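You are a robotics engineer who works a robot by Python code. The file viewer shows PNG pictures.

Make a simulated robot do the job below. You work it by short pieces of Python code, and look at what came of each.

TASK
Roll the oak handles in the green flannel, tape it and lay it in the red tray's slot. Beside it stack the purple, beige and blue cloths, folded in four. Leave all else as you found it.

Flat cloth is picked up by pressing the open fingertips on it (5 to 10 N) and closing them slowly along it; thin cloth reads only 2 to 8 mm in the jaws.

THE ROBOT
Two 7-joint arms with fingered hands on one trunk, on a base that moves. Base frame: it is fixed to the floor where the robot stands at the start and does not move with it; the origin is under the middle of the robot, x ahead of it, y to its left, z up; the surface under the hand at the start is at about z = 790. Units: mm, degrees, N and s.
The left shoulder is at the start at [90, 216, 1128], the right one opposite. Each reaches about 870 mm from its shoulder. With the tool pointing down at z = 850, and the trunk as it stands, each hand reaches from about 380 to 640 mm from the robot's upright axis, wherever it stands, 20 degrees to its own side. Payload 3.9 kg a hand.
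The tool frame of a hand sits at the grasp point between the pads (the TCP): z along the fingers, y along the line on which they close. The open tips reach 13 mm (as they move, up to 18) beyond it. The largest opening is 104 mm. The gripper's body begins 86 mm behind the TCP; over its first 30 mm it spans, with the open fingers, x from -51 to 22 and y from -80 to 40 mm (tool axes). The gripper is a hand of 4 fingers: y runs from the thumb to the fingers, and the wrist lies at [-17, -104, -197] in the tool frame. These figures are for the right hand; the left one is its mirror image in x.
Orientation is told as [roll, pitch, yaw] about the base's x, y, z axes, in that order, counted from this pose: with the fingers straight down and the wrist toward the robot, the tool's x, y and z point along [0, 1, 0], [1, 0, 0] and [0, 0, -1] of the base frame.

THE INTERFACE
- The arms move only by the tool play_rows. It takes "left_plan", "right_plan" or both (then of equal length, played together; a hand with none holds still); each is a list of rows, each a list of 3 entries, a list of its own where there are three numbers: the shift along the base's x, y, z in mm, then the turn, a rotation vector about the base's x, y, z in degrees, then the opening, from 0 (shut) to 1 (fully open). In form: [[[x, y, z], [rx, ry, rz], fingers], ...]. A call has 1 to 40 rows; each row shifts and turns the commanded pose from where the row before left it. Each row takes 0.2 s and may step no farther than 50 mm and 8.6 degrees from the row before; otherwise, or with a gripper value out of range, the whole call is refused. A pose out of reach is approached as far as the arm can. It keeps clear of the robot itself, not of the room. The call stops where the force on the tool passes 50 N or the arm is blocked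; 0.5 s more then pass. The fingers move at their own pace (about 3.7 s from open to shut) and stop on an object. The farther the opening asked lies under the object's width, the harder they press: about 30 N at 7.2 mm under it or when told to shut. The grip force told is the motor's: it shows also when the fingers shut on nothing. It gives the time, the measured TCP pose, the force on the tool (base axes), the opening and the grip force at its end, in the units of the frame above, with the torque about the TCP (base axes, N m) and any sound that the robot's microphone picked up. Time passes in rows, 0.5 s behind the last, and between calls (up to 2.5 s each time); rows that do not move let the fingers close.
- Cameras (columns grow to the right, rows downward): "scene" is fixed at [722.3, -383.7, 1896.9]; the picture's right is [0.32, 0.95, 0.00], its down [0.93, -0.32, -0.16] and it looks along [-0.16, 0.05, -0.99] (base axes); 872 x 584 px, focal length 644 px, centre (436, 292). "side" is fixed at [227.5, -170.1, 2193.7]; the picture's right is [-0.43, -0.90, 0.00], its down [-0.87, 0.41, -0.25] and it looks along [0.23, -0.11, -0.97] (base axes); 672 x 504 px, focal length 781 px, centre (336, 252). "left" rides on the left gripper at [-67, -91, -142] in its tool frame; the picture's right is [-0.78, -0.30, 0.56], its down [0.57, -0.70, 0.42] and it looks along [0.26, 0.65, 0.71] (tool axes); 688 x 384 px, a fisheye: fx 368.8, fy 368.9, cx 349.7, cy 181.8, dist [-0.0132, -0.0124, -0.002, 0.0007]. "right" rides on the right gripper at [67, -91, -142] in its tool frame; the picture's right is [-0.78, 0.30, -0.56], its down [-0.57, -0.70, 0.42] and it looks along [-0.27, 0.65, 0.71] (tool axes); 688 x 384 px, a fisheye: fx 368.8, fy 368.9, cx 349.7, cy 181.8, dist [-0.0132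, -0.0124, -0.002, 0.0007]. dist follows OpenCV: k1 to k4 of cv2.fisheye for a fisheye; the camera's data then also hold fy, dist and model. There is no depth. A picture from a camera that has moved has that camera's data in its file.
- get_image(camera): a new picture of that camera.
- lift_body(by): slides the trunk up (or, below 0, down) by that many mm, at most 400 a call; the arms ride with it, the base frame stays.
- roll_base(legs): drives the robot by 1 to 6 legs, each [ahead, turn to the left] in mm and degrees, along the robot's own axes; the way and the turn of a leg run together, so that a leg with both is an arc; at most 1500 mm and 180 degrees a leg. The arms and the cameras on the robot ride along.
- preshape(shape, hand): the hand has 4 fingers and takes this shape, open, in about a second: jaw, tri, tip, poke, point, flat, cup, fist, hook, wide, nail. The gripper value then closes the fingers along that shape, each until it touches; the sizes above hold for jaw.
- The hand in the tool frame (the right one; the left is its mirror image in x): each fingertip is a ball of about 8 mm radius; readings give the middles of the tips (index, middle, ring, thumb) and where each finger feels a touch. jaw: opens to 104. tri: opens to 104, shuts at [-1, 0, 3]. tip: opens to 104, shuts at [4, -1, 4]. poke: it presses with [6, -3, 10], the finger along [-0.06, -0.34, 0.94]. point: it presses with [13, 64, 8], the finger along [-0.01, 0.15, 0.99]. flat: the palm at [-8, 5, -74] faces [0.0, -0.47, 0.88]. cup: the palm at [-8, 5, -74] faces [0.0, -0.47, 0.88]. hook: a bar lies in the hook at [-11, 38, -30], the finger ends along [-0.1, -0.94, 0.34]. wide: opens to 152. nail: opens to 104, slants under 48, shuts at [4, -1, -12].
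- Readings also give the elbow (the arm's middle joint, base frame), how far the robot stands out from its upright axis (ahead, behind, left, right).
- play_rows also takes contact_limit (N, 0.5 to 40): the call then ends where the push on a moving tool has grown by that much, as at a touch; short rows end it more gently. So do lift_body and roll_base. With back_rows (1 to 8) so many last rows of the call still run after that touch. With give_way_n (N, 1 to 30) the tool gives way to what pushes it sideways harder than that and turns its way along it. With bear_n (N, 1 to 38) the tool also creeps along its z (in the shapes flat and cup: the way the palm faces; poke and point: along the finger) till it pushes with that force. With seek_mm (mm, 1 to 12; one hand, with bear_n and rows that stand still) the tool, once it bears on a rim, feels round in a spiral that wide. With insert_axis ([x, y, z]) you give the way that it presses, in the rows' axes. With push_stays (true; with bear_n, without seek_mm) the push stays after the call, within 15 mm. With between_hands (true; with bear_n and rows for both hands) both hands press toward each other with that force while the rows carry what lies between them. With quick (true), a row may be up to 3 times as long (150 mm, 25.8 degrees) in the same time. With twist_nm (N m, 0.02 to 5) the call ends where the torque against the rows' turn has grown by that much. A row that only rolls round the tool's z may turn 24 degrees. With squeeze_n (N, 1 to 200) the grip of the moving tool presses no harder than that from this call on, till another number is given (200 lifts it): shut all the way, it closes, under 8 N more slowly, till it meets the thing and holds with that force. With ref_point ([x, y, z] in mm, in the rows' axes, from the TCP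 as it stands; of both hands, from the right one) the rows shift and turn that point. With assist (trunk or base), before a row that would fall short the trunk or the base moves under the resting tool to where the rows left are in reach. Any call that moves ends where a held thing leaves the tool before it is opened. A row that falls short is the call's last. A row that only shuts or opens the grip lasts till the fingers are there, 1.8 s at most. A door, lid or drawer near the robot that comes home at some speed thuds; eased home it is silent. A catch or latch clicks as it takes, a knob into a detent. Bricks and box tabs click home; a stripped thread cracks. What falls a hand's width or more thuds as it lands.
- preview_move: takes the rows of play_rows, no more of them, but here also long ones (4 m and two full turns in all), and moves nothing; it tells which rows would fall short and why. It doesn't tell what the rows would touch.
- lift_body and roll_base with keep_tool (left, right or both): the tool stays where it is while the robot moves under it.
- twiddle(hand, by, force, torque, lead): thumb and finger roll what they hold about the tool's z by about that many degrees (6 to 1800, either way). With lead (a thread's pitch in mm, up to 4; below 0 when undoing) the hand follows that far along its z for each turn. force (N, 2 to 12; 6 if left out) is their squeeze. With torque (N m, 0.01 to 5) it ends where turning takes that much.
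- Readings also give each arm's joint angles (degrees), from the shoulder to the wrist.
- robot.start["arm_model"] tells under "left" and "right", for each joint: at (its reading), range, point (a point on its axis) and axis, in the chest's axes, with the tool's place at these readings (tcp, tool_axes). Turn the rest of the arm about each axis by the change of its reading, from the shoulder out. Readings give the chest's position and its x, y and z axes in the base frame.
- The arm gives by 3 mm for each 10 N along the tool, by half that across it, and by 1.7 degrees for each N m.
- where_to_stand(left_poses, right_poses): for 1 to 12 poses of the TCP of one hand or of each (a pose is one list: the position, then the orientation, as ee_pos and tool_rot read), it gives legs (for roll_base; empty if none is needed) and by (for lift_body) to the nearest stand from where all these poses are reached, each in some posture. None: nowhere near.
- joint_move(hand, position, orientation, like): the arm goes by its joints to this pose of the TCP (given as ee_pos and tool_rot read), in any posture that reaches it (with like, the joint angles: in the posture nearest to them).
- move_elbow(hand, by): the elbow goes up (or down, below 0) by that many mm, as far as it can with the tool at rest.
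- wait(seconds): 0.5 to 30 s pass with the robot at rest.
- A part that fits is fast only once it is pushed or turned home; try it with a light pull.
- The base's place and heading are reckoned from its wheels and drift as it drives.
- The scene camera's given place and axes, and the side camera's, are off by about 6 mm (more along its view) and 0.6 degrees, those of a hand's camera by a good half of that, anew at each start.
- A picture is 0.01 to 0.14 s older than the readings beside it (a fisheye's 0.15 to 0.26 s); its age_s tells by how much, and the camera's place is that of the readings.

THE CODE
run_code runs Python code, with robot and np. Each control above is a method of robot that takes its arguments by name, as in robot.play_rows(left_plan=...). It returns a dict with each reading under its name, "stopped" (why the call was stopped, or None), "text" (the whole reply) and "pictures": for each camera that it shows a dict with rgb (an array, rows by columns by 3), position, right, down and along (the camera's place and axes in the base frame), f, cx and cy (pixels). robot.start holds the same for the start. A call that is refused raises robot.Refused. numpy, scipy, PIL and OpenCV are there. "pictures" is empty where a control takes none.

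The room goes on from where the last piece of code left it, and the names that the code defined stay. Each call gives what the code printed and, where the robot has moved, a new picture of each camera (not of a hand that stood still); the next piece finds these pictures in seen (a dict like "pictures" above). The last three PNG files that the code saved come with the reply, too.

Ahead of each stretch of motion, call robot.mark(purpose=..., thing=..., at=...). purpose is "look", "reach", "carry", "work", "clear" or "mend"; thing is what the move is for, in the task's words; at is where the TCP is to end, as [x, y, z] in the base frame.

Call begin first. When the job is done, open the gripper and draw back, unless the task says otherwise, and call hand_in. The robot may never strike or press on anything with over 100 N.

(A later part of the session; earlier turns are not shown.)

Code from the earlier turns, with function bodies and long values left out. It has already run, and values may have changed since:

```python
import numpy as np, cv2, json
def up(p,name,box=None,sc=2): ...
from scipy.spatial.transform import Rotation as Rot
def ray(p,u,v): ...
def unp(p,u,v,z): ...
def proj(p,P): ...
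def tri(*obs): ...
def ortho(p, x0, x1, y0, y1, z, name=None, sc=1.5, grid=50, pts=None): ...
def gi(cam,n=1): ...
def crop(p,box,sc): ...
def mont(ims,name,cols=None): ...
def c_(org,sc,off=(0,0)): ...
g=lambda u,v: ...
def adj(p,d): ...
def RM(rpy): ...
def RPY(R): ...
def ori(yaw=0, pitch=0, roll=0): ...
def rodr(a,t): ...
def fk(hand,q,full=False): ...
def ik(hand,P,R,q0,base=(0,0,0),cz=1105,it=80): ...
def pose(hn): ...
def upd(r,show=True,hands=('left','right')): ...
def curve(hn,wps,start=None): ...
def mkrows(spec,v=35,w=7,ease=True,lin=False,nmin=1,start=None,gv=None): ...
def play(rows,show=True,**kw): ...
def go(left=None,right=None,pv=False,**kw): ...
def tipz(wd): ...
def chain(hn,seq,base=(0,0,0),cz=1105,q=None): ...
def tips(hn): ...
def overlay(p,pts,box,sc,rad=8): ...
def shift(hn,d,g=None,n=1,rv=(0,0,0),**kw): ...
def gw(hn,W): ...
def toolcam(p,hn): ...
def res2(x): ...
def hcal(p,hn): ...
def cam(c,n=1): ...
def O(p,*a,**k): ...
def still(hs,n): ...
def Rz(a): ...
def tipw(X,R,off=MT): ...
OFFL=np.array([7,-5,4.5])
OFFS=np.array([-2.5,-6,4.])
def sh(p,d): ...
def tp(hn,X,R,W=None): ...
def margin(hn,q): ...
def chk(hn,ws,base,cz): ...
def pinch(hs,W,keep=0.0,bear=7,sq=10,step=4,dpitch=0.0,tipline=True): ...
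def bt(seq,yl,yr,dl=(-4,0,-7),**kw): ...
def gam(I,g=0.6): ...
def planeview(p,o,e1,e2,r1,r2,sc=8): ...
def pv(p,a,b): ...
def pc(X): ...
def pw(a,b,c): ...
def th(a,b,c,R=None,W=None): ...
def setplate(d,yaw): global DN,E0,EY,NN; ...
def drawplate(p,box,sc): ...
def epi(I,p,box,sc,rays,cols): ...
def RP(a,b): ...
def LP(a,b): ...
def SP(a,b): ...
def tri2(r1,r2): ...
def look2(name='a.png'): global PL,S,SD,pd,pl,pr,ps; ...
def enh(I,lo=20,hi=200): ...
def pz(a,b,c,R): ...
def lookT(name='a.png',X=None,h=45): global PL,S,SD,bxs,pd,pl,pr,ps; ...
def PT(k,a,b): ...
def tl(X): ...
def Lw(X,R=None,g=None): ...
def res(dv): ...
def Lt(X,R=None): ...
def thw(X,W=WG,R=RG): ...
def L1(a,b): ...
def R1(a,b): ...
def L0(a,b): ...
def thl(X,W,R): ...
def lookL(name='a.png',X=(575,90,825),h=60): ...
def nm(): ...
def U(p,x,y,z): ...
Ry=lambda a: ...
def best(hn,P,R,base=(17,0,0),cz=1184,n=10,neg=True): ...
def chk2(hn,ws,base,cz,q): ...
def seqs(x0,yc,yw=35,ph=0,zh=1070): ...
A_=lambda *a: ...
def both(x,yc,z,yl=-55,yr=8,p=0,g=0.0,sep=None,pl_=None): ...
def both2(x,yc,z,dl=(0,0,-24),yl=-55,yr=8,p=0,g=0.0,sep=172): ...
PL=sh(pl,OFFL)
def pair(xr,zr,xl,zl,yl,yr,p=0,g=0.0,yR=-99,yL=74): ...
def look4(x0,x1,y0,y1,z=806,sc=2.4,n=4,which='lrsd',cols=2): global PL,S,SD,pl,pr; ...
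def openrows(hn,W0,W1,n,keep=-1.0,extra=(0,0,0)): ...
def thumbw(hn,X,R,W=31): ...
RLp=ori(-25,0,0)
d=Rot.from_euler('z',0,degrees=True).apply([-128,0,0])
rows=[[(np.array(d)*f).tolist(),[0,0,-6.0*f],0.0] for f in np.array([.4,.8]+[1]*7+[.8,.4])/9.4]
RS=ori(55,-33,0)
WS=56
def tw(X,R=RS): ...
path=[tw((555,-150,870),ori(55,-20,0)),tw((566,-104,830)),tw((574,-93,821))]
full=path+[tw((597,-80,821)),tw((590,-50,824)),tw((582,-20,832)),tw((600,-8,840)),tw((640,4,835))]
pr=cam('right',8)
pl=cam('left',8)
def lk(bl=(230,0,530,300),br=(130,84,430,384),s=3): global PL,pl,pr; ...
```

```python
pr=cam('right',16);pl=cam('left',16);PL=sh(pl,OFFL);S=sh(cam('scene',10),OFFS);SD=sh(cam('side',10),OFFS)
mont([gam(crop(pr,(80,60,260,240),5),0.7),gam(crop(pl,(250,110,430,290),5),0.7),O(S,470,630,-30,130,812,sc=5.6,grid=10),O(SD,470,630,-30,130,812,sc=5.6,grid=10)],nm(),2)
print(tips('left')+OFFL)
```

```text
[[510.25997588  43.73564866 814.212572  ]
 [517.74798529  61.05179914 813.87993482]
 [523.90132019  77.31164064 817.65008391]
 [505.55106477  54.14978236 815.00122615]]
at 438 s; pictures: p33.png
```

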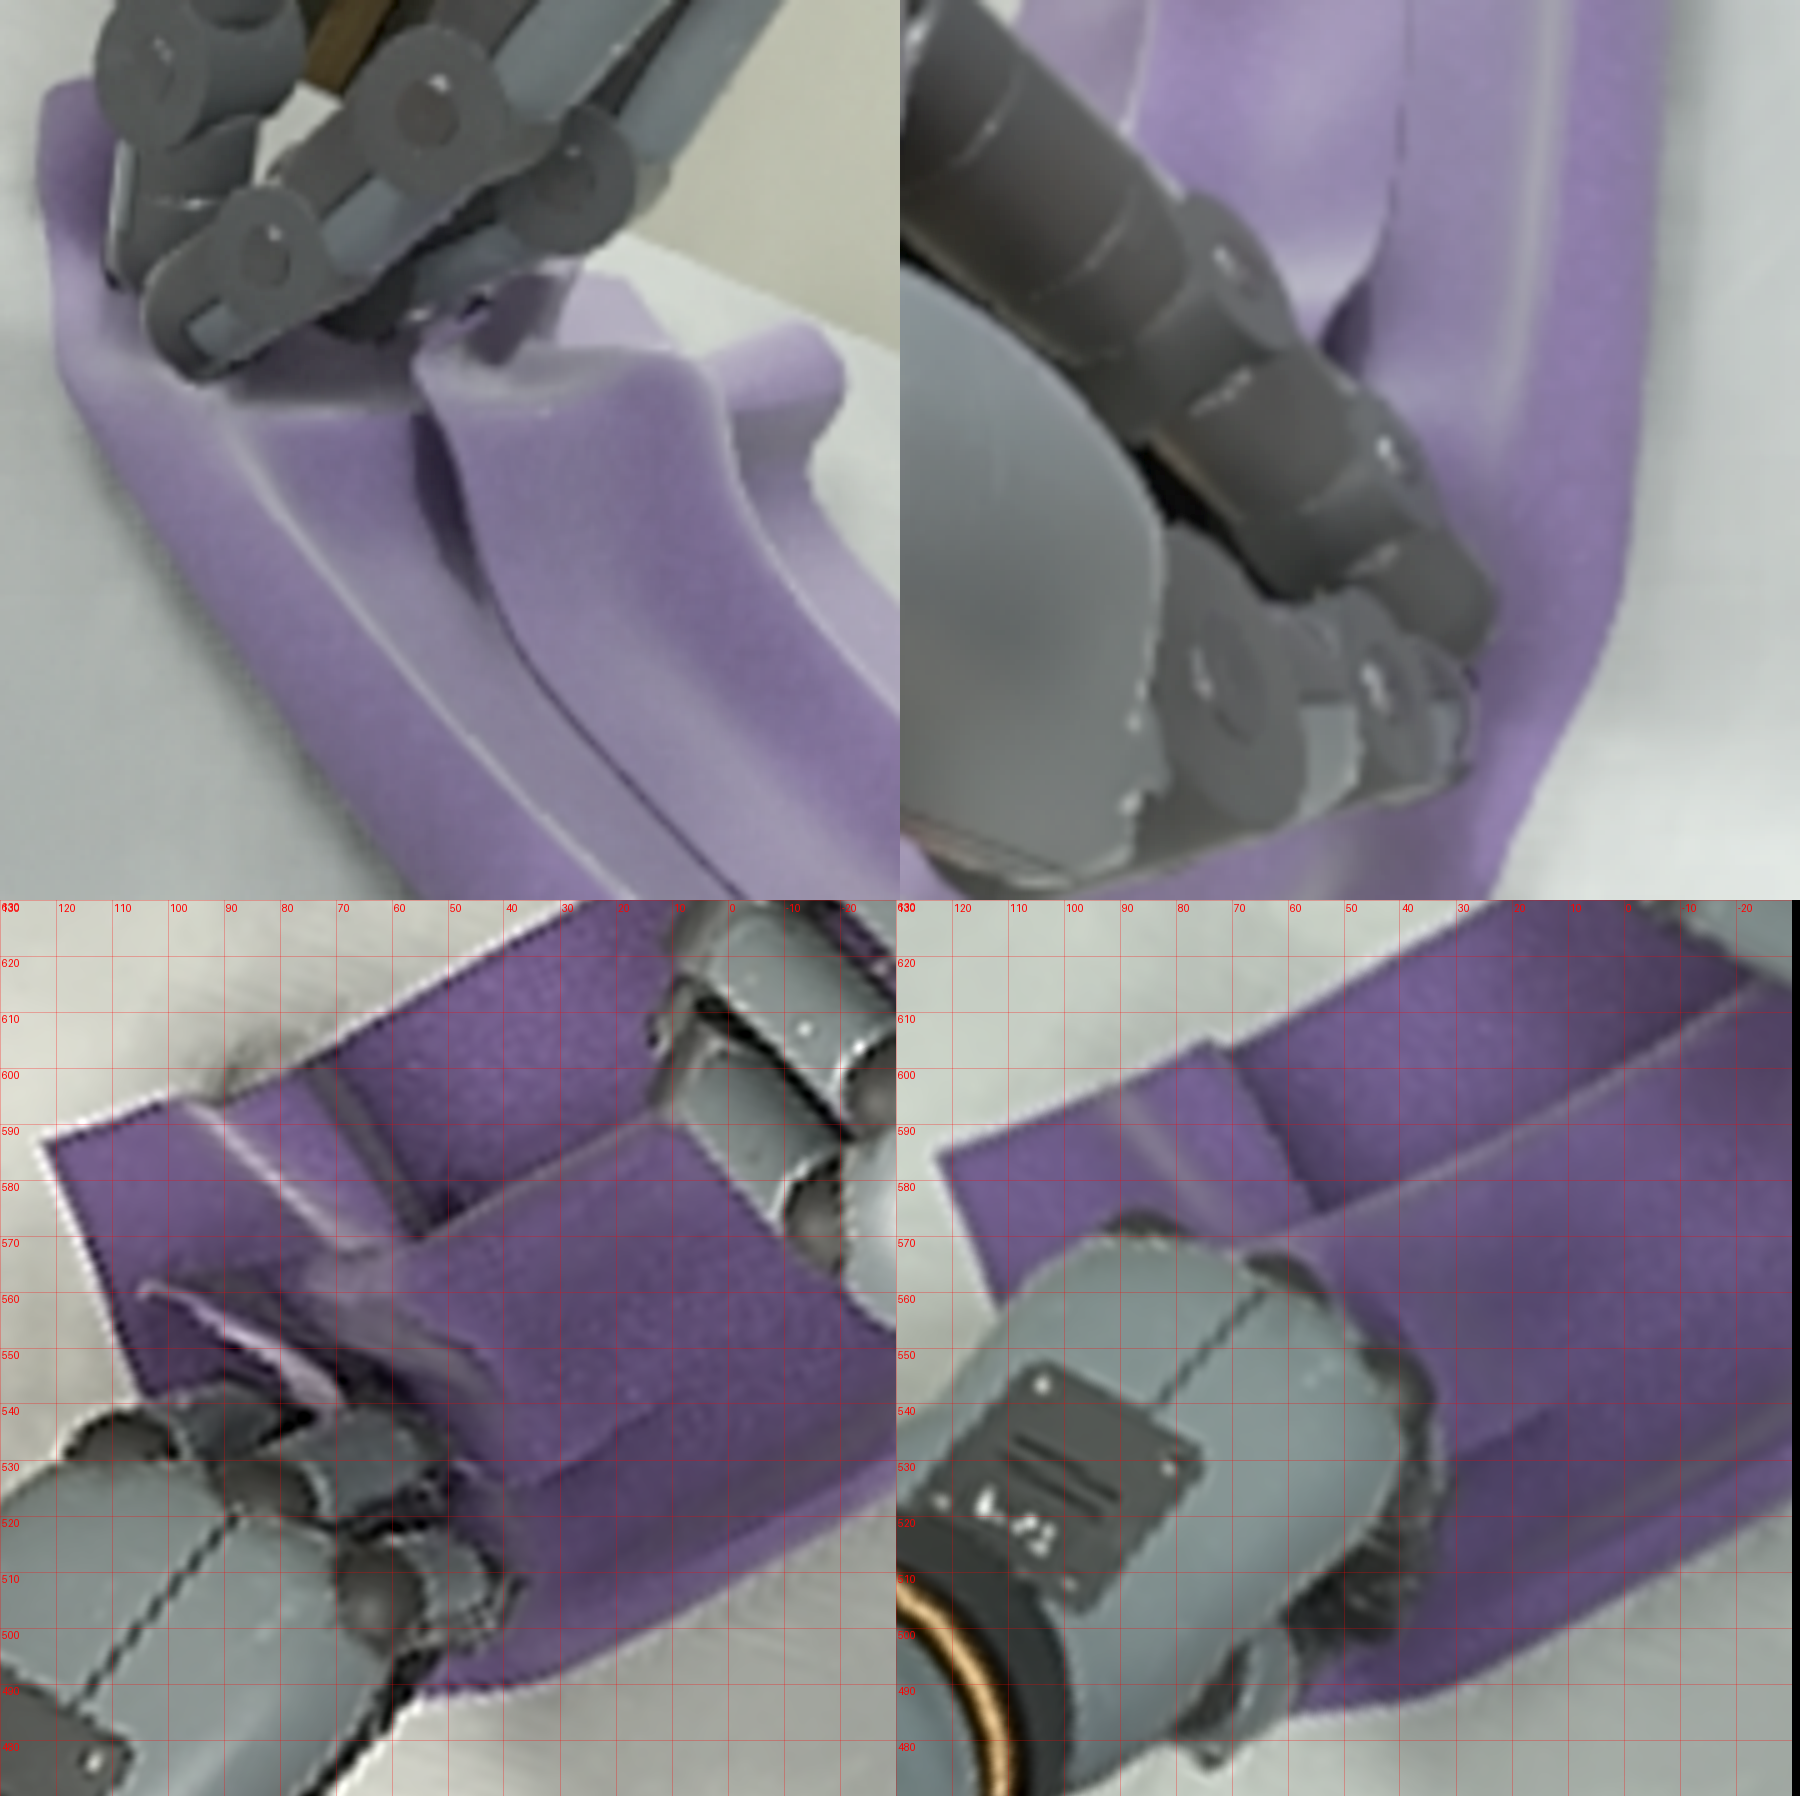

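```python
T0=tips('left')[3].copy();print(T0,pose('left')[0])
def tl(R,W,dz=0,X=None): return thumbw('left',(T0 if X is None else A_(*X))+A_(0,0,dz),R,W)
L=[tl(ori(-31,-7,0),10,0),tl(ori(-28,-11,0),22,0),tl(ori(-20,-22,0),36,0.7)]
go(left=L,v=4,w=3,pv=True)
r=go(left=L,v=4,w=3,gv=0.04,ease=False)
print(tips('left'))
lk(bl=(200,60,500,360),br=(50,30,350,330))
```

```text
[498.55106477  59.14978236 810.50122615] [502.   57.9 813.4]
11 rows: every row is in reach
left fingertips at the last pose, as now bent (base frame): [[523.0, 43.0, 819.0], [528.0, 61.0, 819.0], [530.0, 79.0, 821.0], [517.0, 53.0, 817.0]]
t 440.2 stopped: None base [13.7, 4.5, -19.9] chest z 1182.5
  left [518.4, 51.4, 824.7] [-0.1, -21.9, -20.5] F [-1.6, 0.1, 4.0] w 37.0 gf 6.4 elb [67.0, 297.0, 928.7] q [-29, 18, -21, 130, -17, -42, 29]
   | left joints allow a turn about the tool's z of: [70.0, -20.0]
[[537.16522982  34.5535919  829.30485439]
 [544.87626264  53.02364128 830.10937202]
 [550.67575404  73.60242576 833.45145653]
 [494.76402736  60.01764385 811.13839936]]
at 440 s; pictures: scene, left, side, p34.png
```

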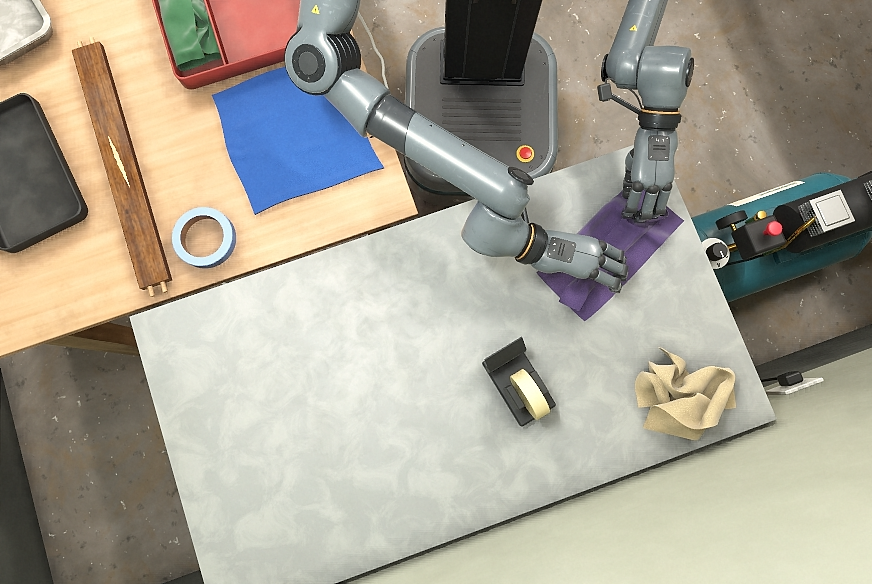

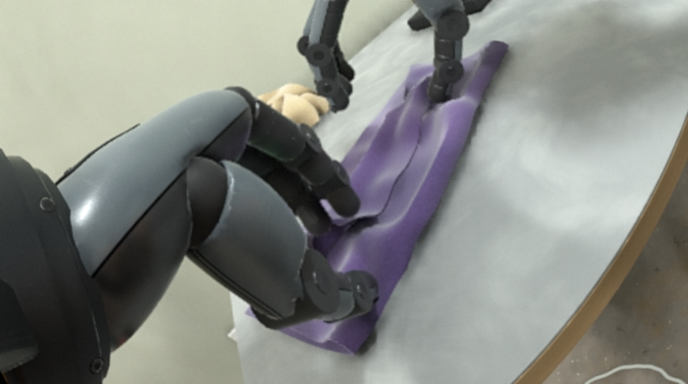

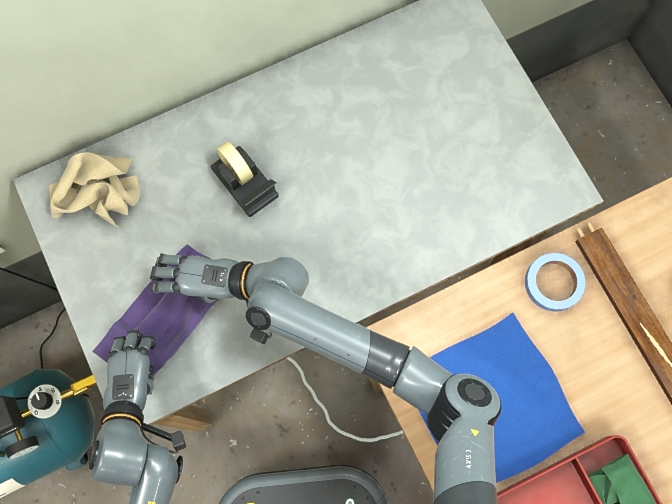

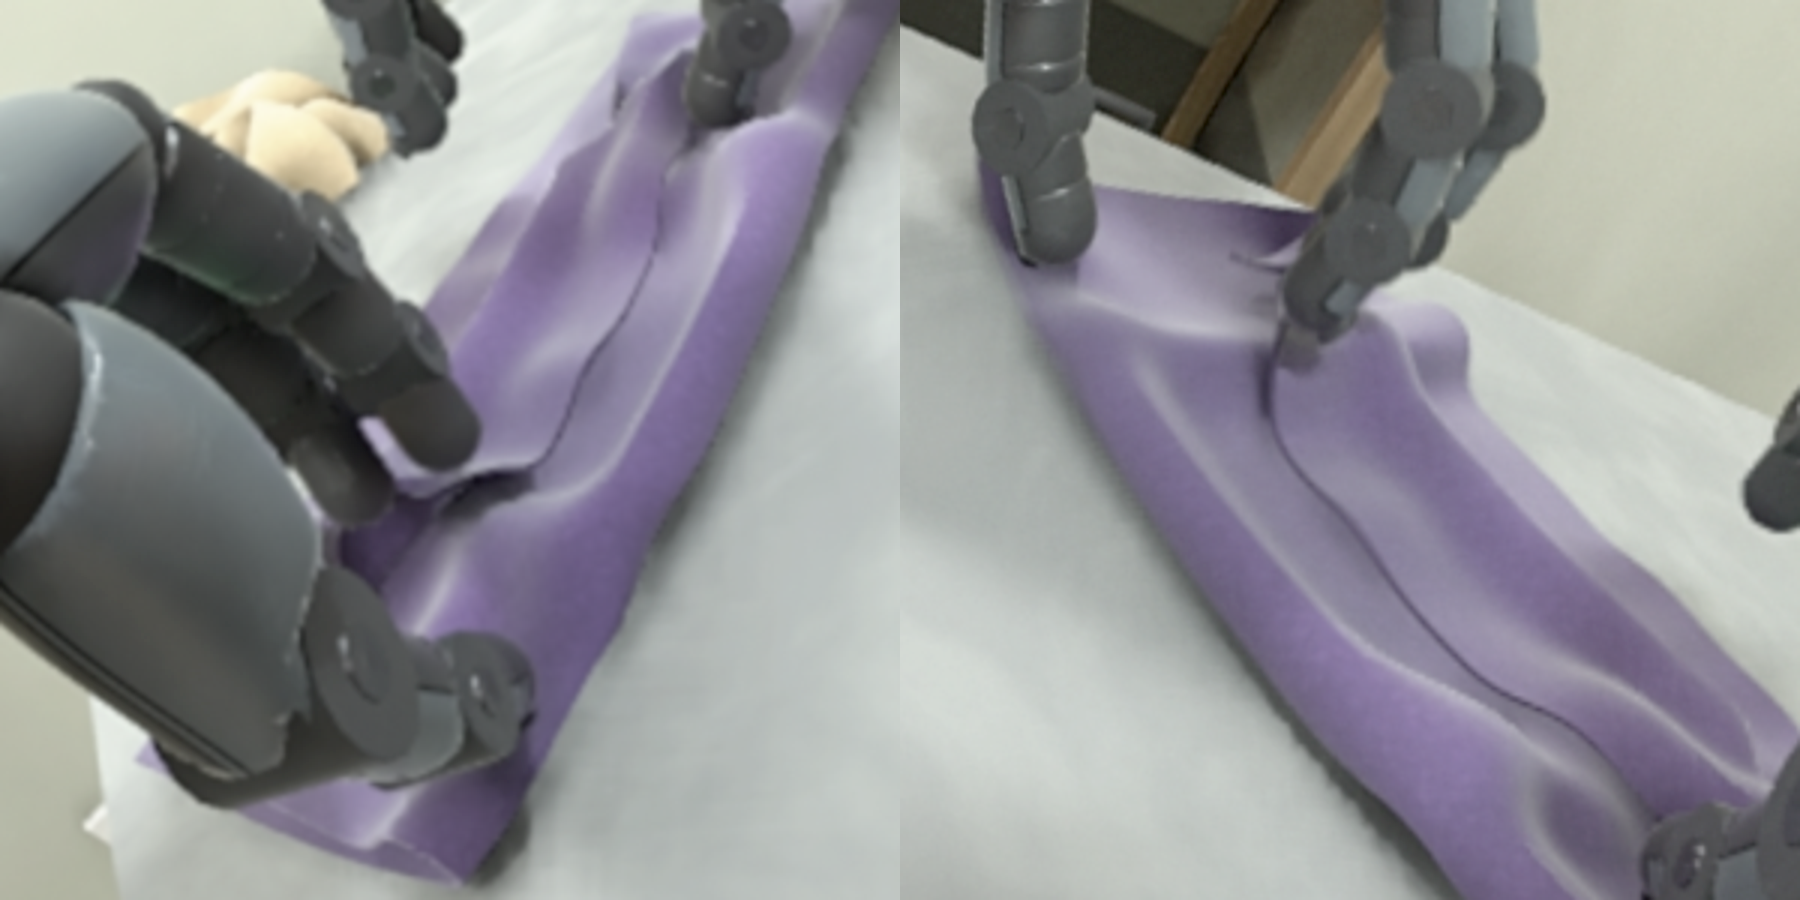

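```python
L=[tl(ori(-24,-28,0),48,X=(499,60,814.5)),tl(ori(-28,-30,0),54,X=(520,58,814.5)),tl(ori(-32,-30,0),54,X=(541,50,814.5))]
go(left=L,v=5,w=3,pv=True)
r=go(left=L,v=5,w=3,gv=0.05,ease=False)
print(tips('left'))
lk(bl=(200,60,500,360),br=(50,30,350,330))
```

```text
13 rows: every row is in reach
left fingertips at the last pose, as now bent (base frame): [[579.0, 17.0, 839.0], [590.0, 34.0, 839.0], [597.0, 53.0, 841.0], [551.0, 44.0, 818.0]]
t 443.3 stopped: None base [13.7, 4.5, -19.9] chest z 1182.8
  left [566.6, 35.3, 831.5] [-0.2, -30.1, -31.4] F [-1.0, -0.2, 0.2] w 53.4 gf 0.0 elb [124.2, 336.9, 936.0] q [-21, 29, -18, 124, -5, -28, 27]
   | left joints allow a turn about the tool's z of: [60.0, -30.0]
[[588.92574161   9.94025789 845.62249062]
 [599.33928175  27.95326513 845.48194969]
 [610.13986135  47.97031763 848.96549528]
 [541.6499843   50.87039255 811.44608286]]
at 443 s; pictures: scene, left, side, p35.png
```

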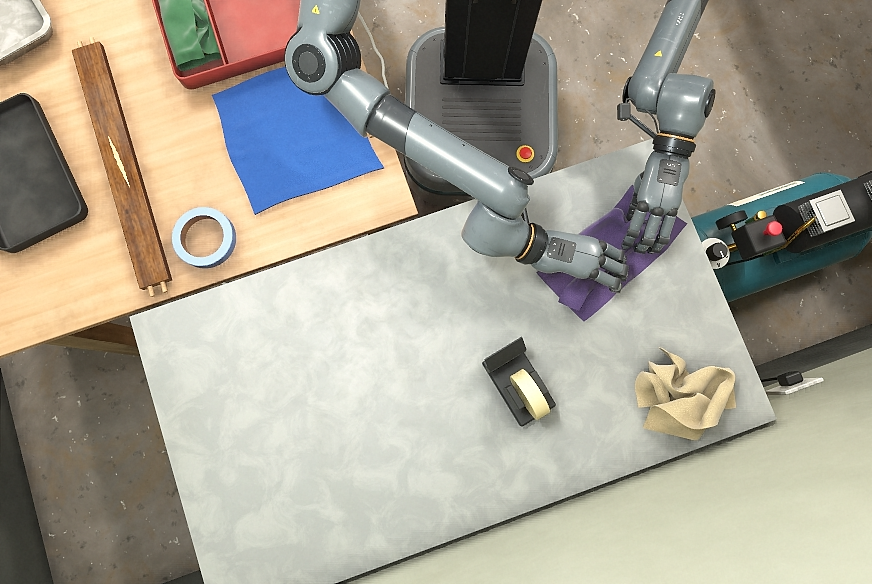

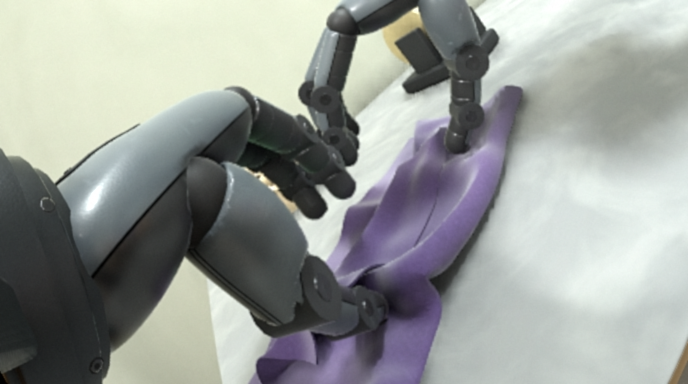

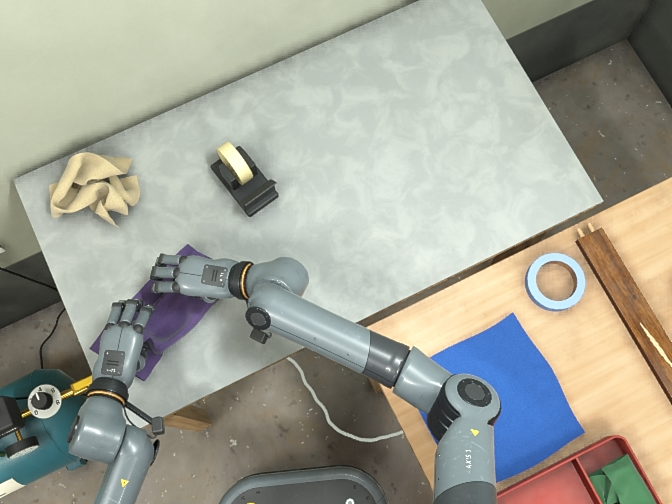

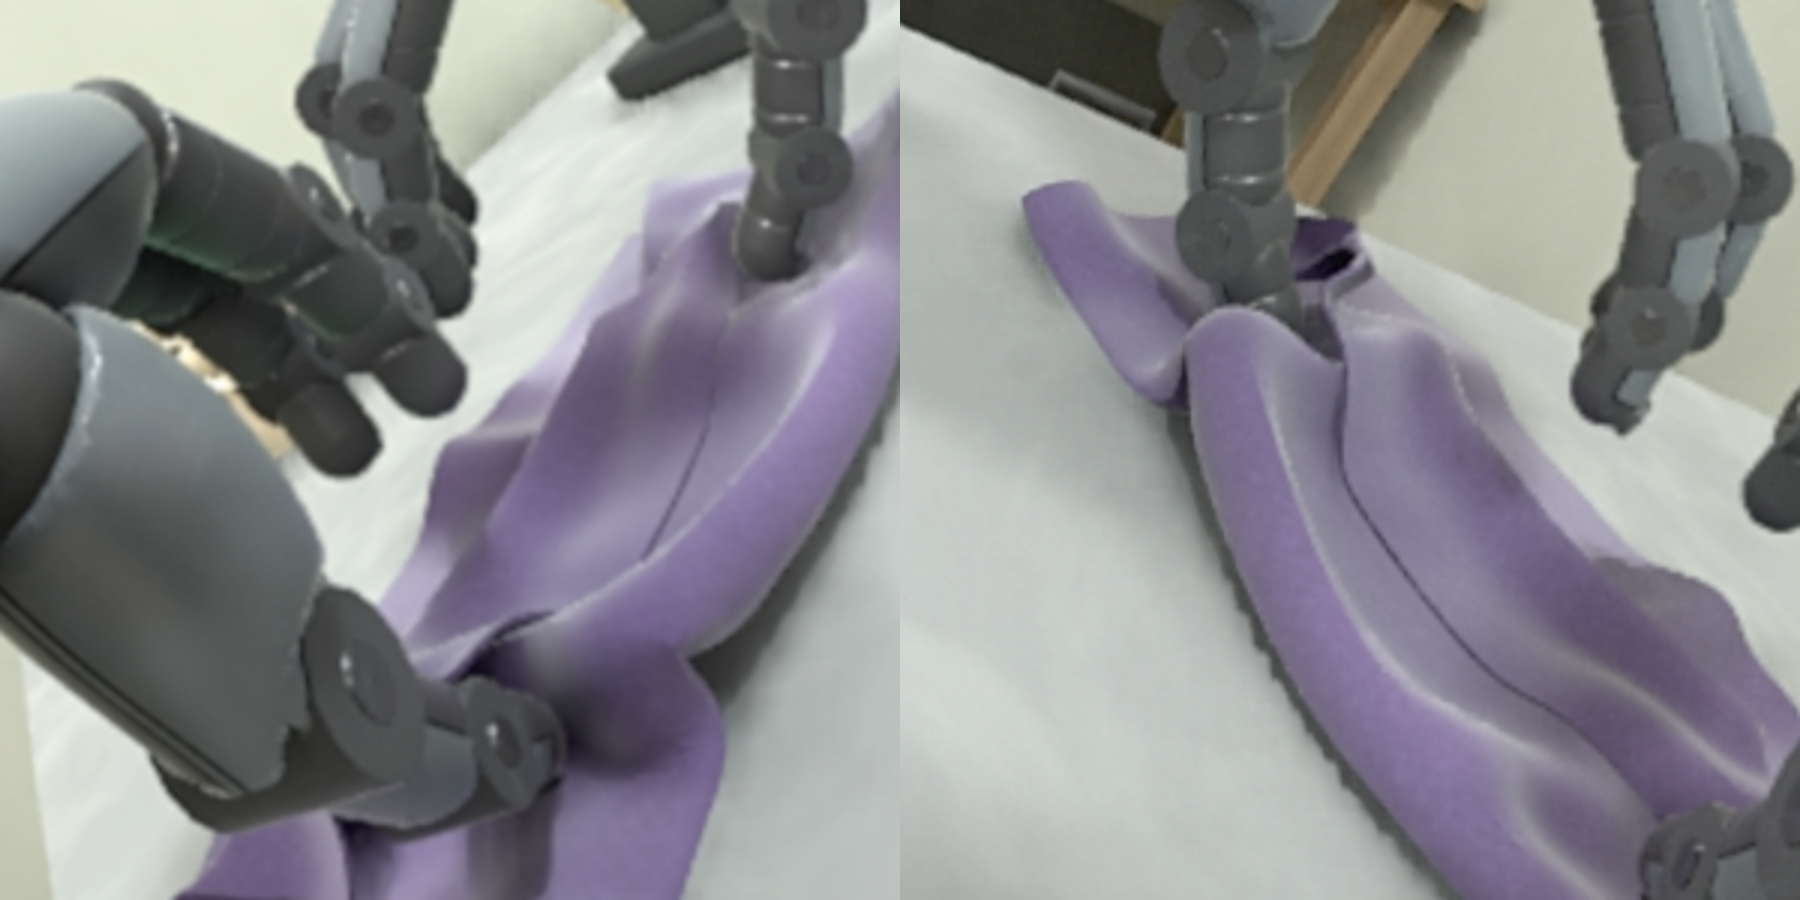

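```python
robot.mark(purpose="mend",thing="purple cloth, taken up by its fold",at=[560,-100,816])
r=go(left=[tl(ori(-26,-28,0),52,X=(500,62,814.5))],v=7,w=3,ease=False)
L=[tl(ori(-20,-22,0),46,X=(490,62,828)),(A_(490,55,858),ori(5,-4,0),gw('left',38))]
R_=[tw((578,-88,830),ori(52,-28,0)),(A_(545,-110,862),ori(32,-4,0),gw('right',38))]
r=go(left=L,right=R_,v=[8,14],w=6)
look4(450,700,-200,150,sc=2.6,n=8)
```

```text
t 445.1 stopped: None base [13.7, 4.5, -19.9] chest z 1182.8
  left [526.1, 49.1, 832.9] [-0.1, -28.0, -26.0] F [-0.5, -0.3, -0.3] w 52.4 gf 0.0 elb [70.0, 318.9, 938.0] q [-30, 23, -19, 130, -14, -32, 28]
   | left joints allow a turn about the tool's z of: [60.0, -20.0]
t 447.6 stopped: None base [13.7, 4.5, -19.9] chest z 1182.9
  left [490.4, 54.4, 857.7] [0.3, -4.1, 5.1] F [-0.3, -0.2, -0.4] w 38.9 gf 0.1 elb [123.0, 252.2, 902.2] q [-15, 13, -28, 134, -26, -88, 46]
  right [545.3, -109.4, 861.6] [-0.1, -3.9, 32.1] F [-0.3, -0.5, -0.4] w 38.0 gf 0.1 elb [182.0, -403.9, 1014.2] q [44, 31, -60, 106, 38, -58, 24]
   | left joints allow a turn about the tool's z of: [280.0, -50.0]
   | right joints allow a turn about the tool's z of: [40.0, -180.0]
at 448 s; pictures: scene, right, left, side, p36.png
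```

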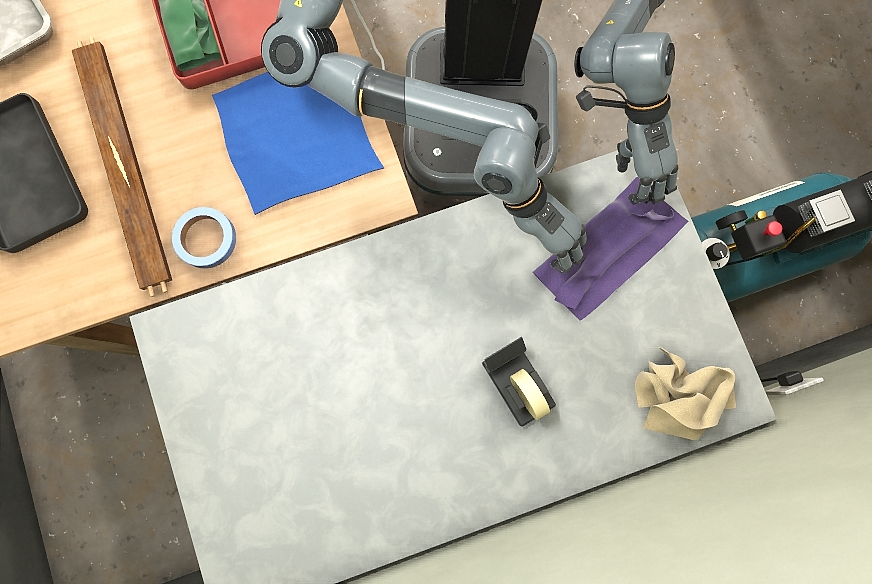

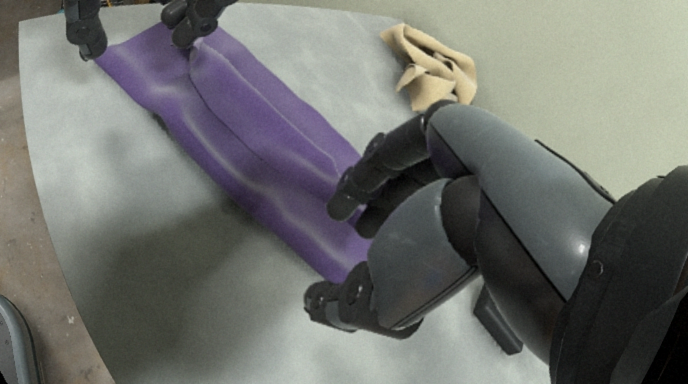

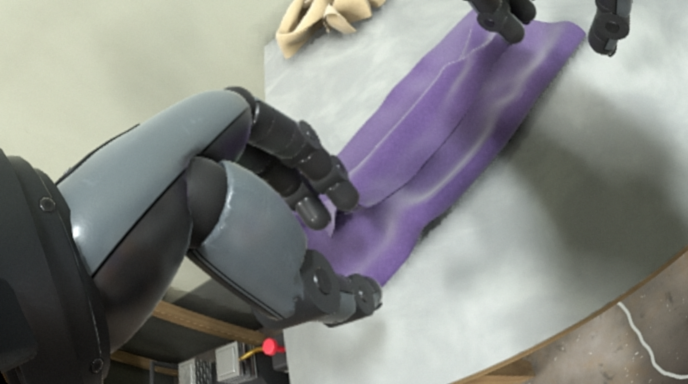

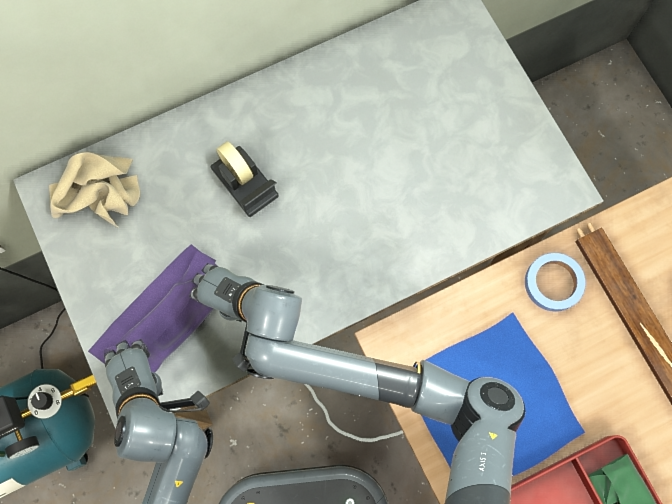

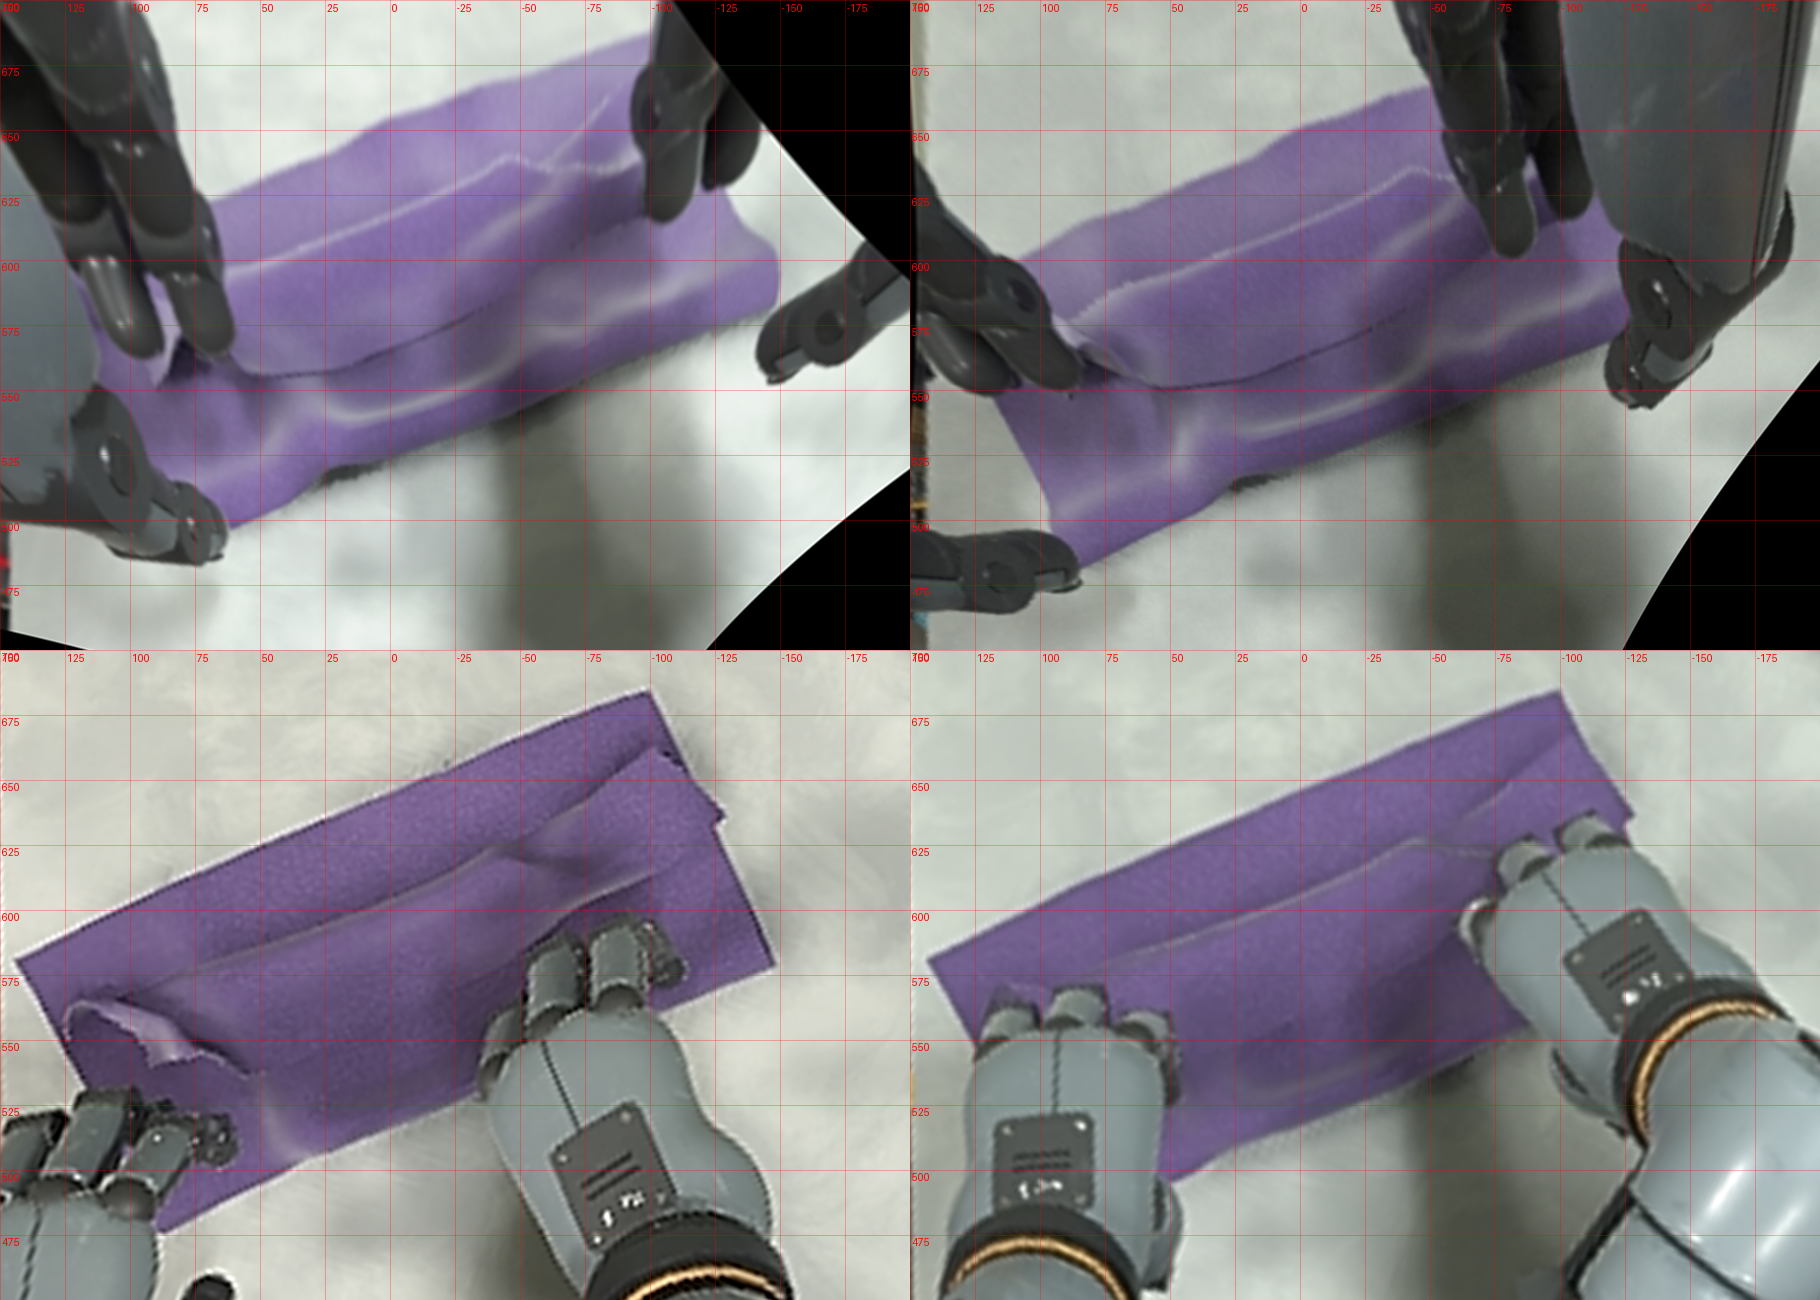

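```python
RLs=ori(15,0,0);RRs=ori(31,0,0)
r=go(left=[(A_(492,62,830),RLs,gw('left',32))],right=[(A_(569,-114,834),RRs,gw('right',32))],v=10,w=5)
r=play(still(['left','right'],8),bear_n=6)
lk(bl=(220,120,460,360),br=(220,120,460,360),s=3.6)
r=pinch(['left','right'],32,keep=0.9,sq=22,bear=5,tipline=False)
lk(bl=(220,60,520,360),br=(140,60,440,360),s=3)
```

```text
t 449.2 stopped: None base [13.7, 4.5, -19.9] chest z 1183.0
  left [492.2, 62.2, 829.5] [0.0, 0.0, 14.7] F [-0.4, -0.2, -0.1] w 33.1 gf 0.0 elb [132.9, 248.9, 900.1] q [-14, 13, -27, 129, -26, -92, 56]
  right [569.2, -114.7, 833.3] [0.1, -0.2, 31.2] F [-0.3, -0.3, -0.2] w 33.6 gf 0.1 elb [202.1, -386.2, 1017.1] q [47, 27, -61, 96, 41, -58, 21]
   | left joints allow a turn about the tool's z of: [290.0, -50.0]
   | right joints allow a turn about the tool's z of: [40.0, -90.0]
t 451.3 stopped: None base [13.7, 4.5, -19.9] chest z 1182.9
  left [492.4, 62.1, 813.0] [-0.1, -0.5, 14.6] F [0.8, -0.1, 6.6] w 32.9 gf 0.0 elb [125.9, 253.0, 901.8] q [-15, 13, -28, 127, -27, -88, 57]
  right [569.6, -113.2, 818.8] [0.0, -0.8, 31.3] F [0.1, -0.5, 6.4] w 32.9 gf 0.1 elb [198.9, -381.9, 1010.9] q [46, 26, -62, 95, 40, -55, 21]
   | left_mean force: [0.01, -0.18, 1.48]
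   | right_mean force: [-0.17, -0.26, 1.59]
   | left joints allow a turn about the tool's z of: [280.0, -50.0]
   | right joints allow a turn about the tool's z of: [40.0, -90.0]
t 454.0 stopped: None base [13.7, 4.5, -19.9] chest z 1182.7
  left [503.8, 65.8, 813.4] [0.0, -0.1, 14.6] F [-0.3, -1.3, 3.6] w 0.0 gf 21.9 elb [135.0, 250.1, 900.2] q [-13, 13, -26, 126, -25, -88, 56]
  right [579.6, -106.3, 819.6] [0.1, -0.4, 31.2] F [-1.6, 0.7, 4.4] w 0.0 gf 21.7 elb [208.2, -372.9, 1014.1] q [47, 24, -62, 92, 40, -56, 21]
   | left_mean force: [0.19, -0.7, 5.35]
   | right_mean force: [-0.89, 0.36, 5.07]
   | left joints allow a turn about the tool's z of: [280.0, -50.0]
   | right joints allow a turn about the tool's z of: [30.0, -80.0]
at 454 s; pictures: scene, right, left, side, p37.png, p38.png
```

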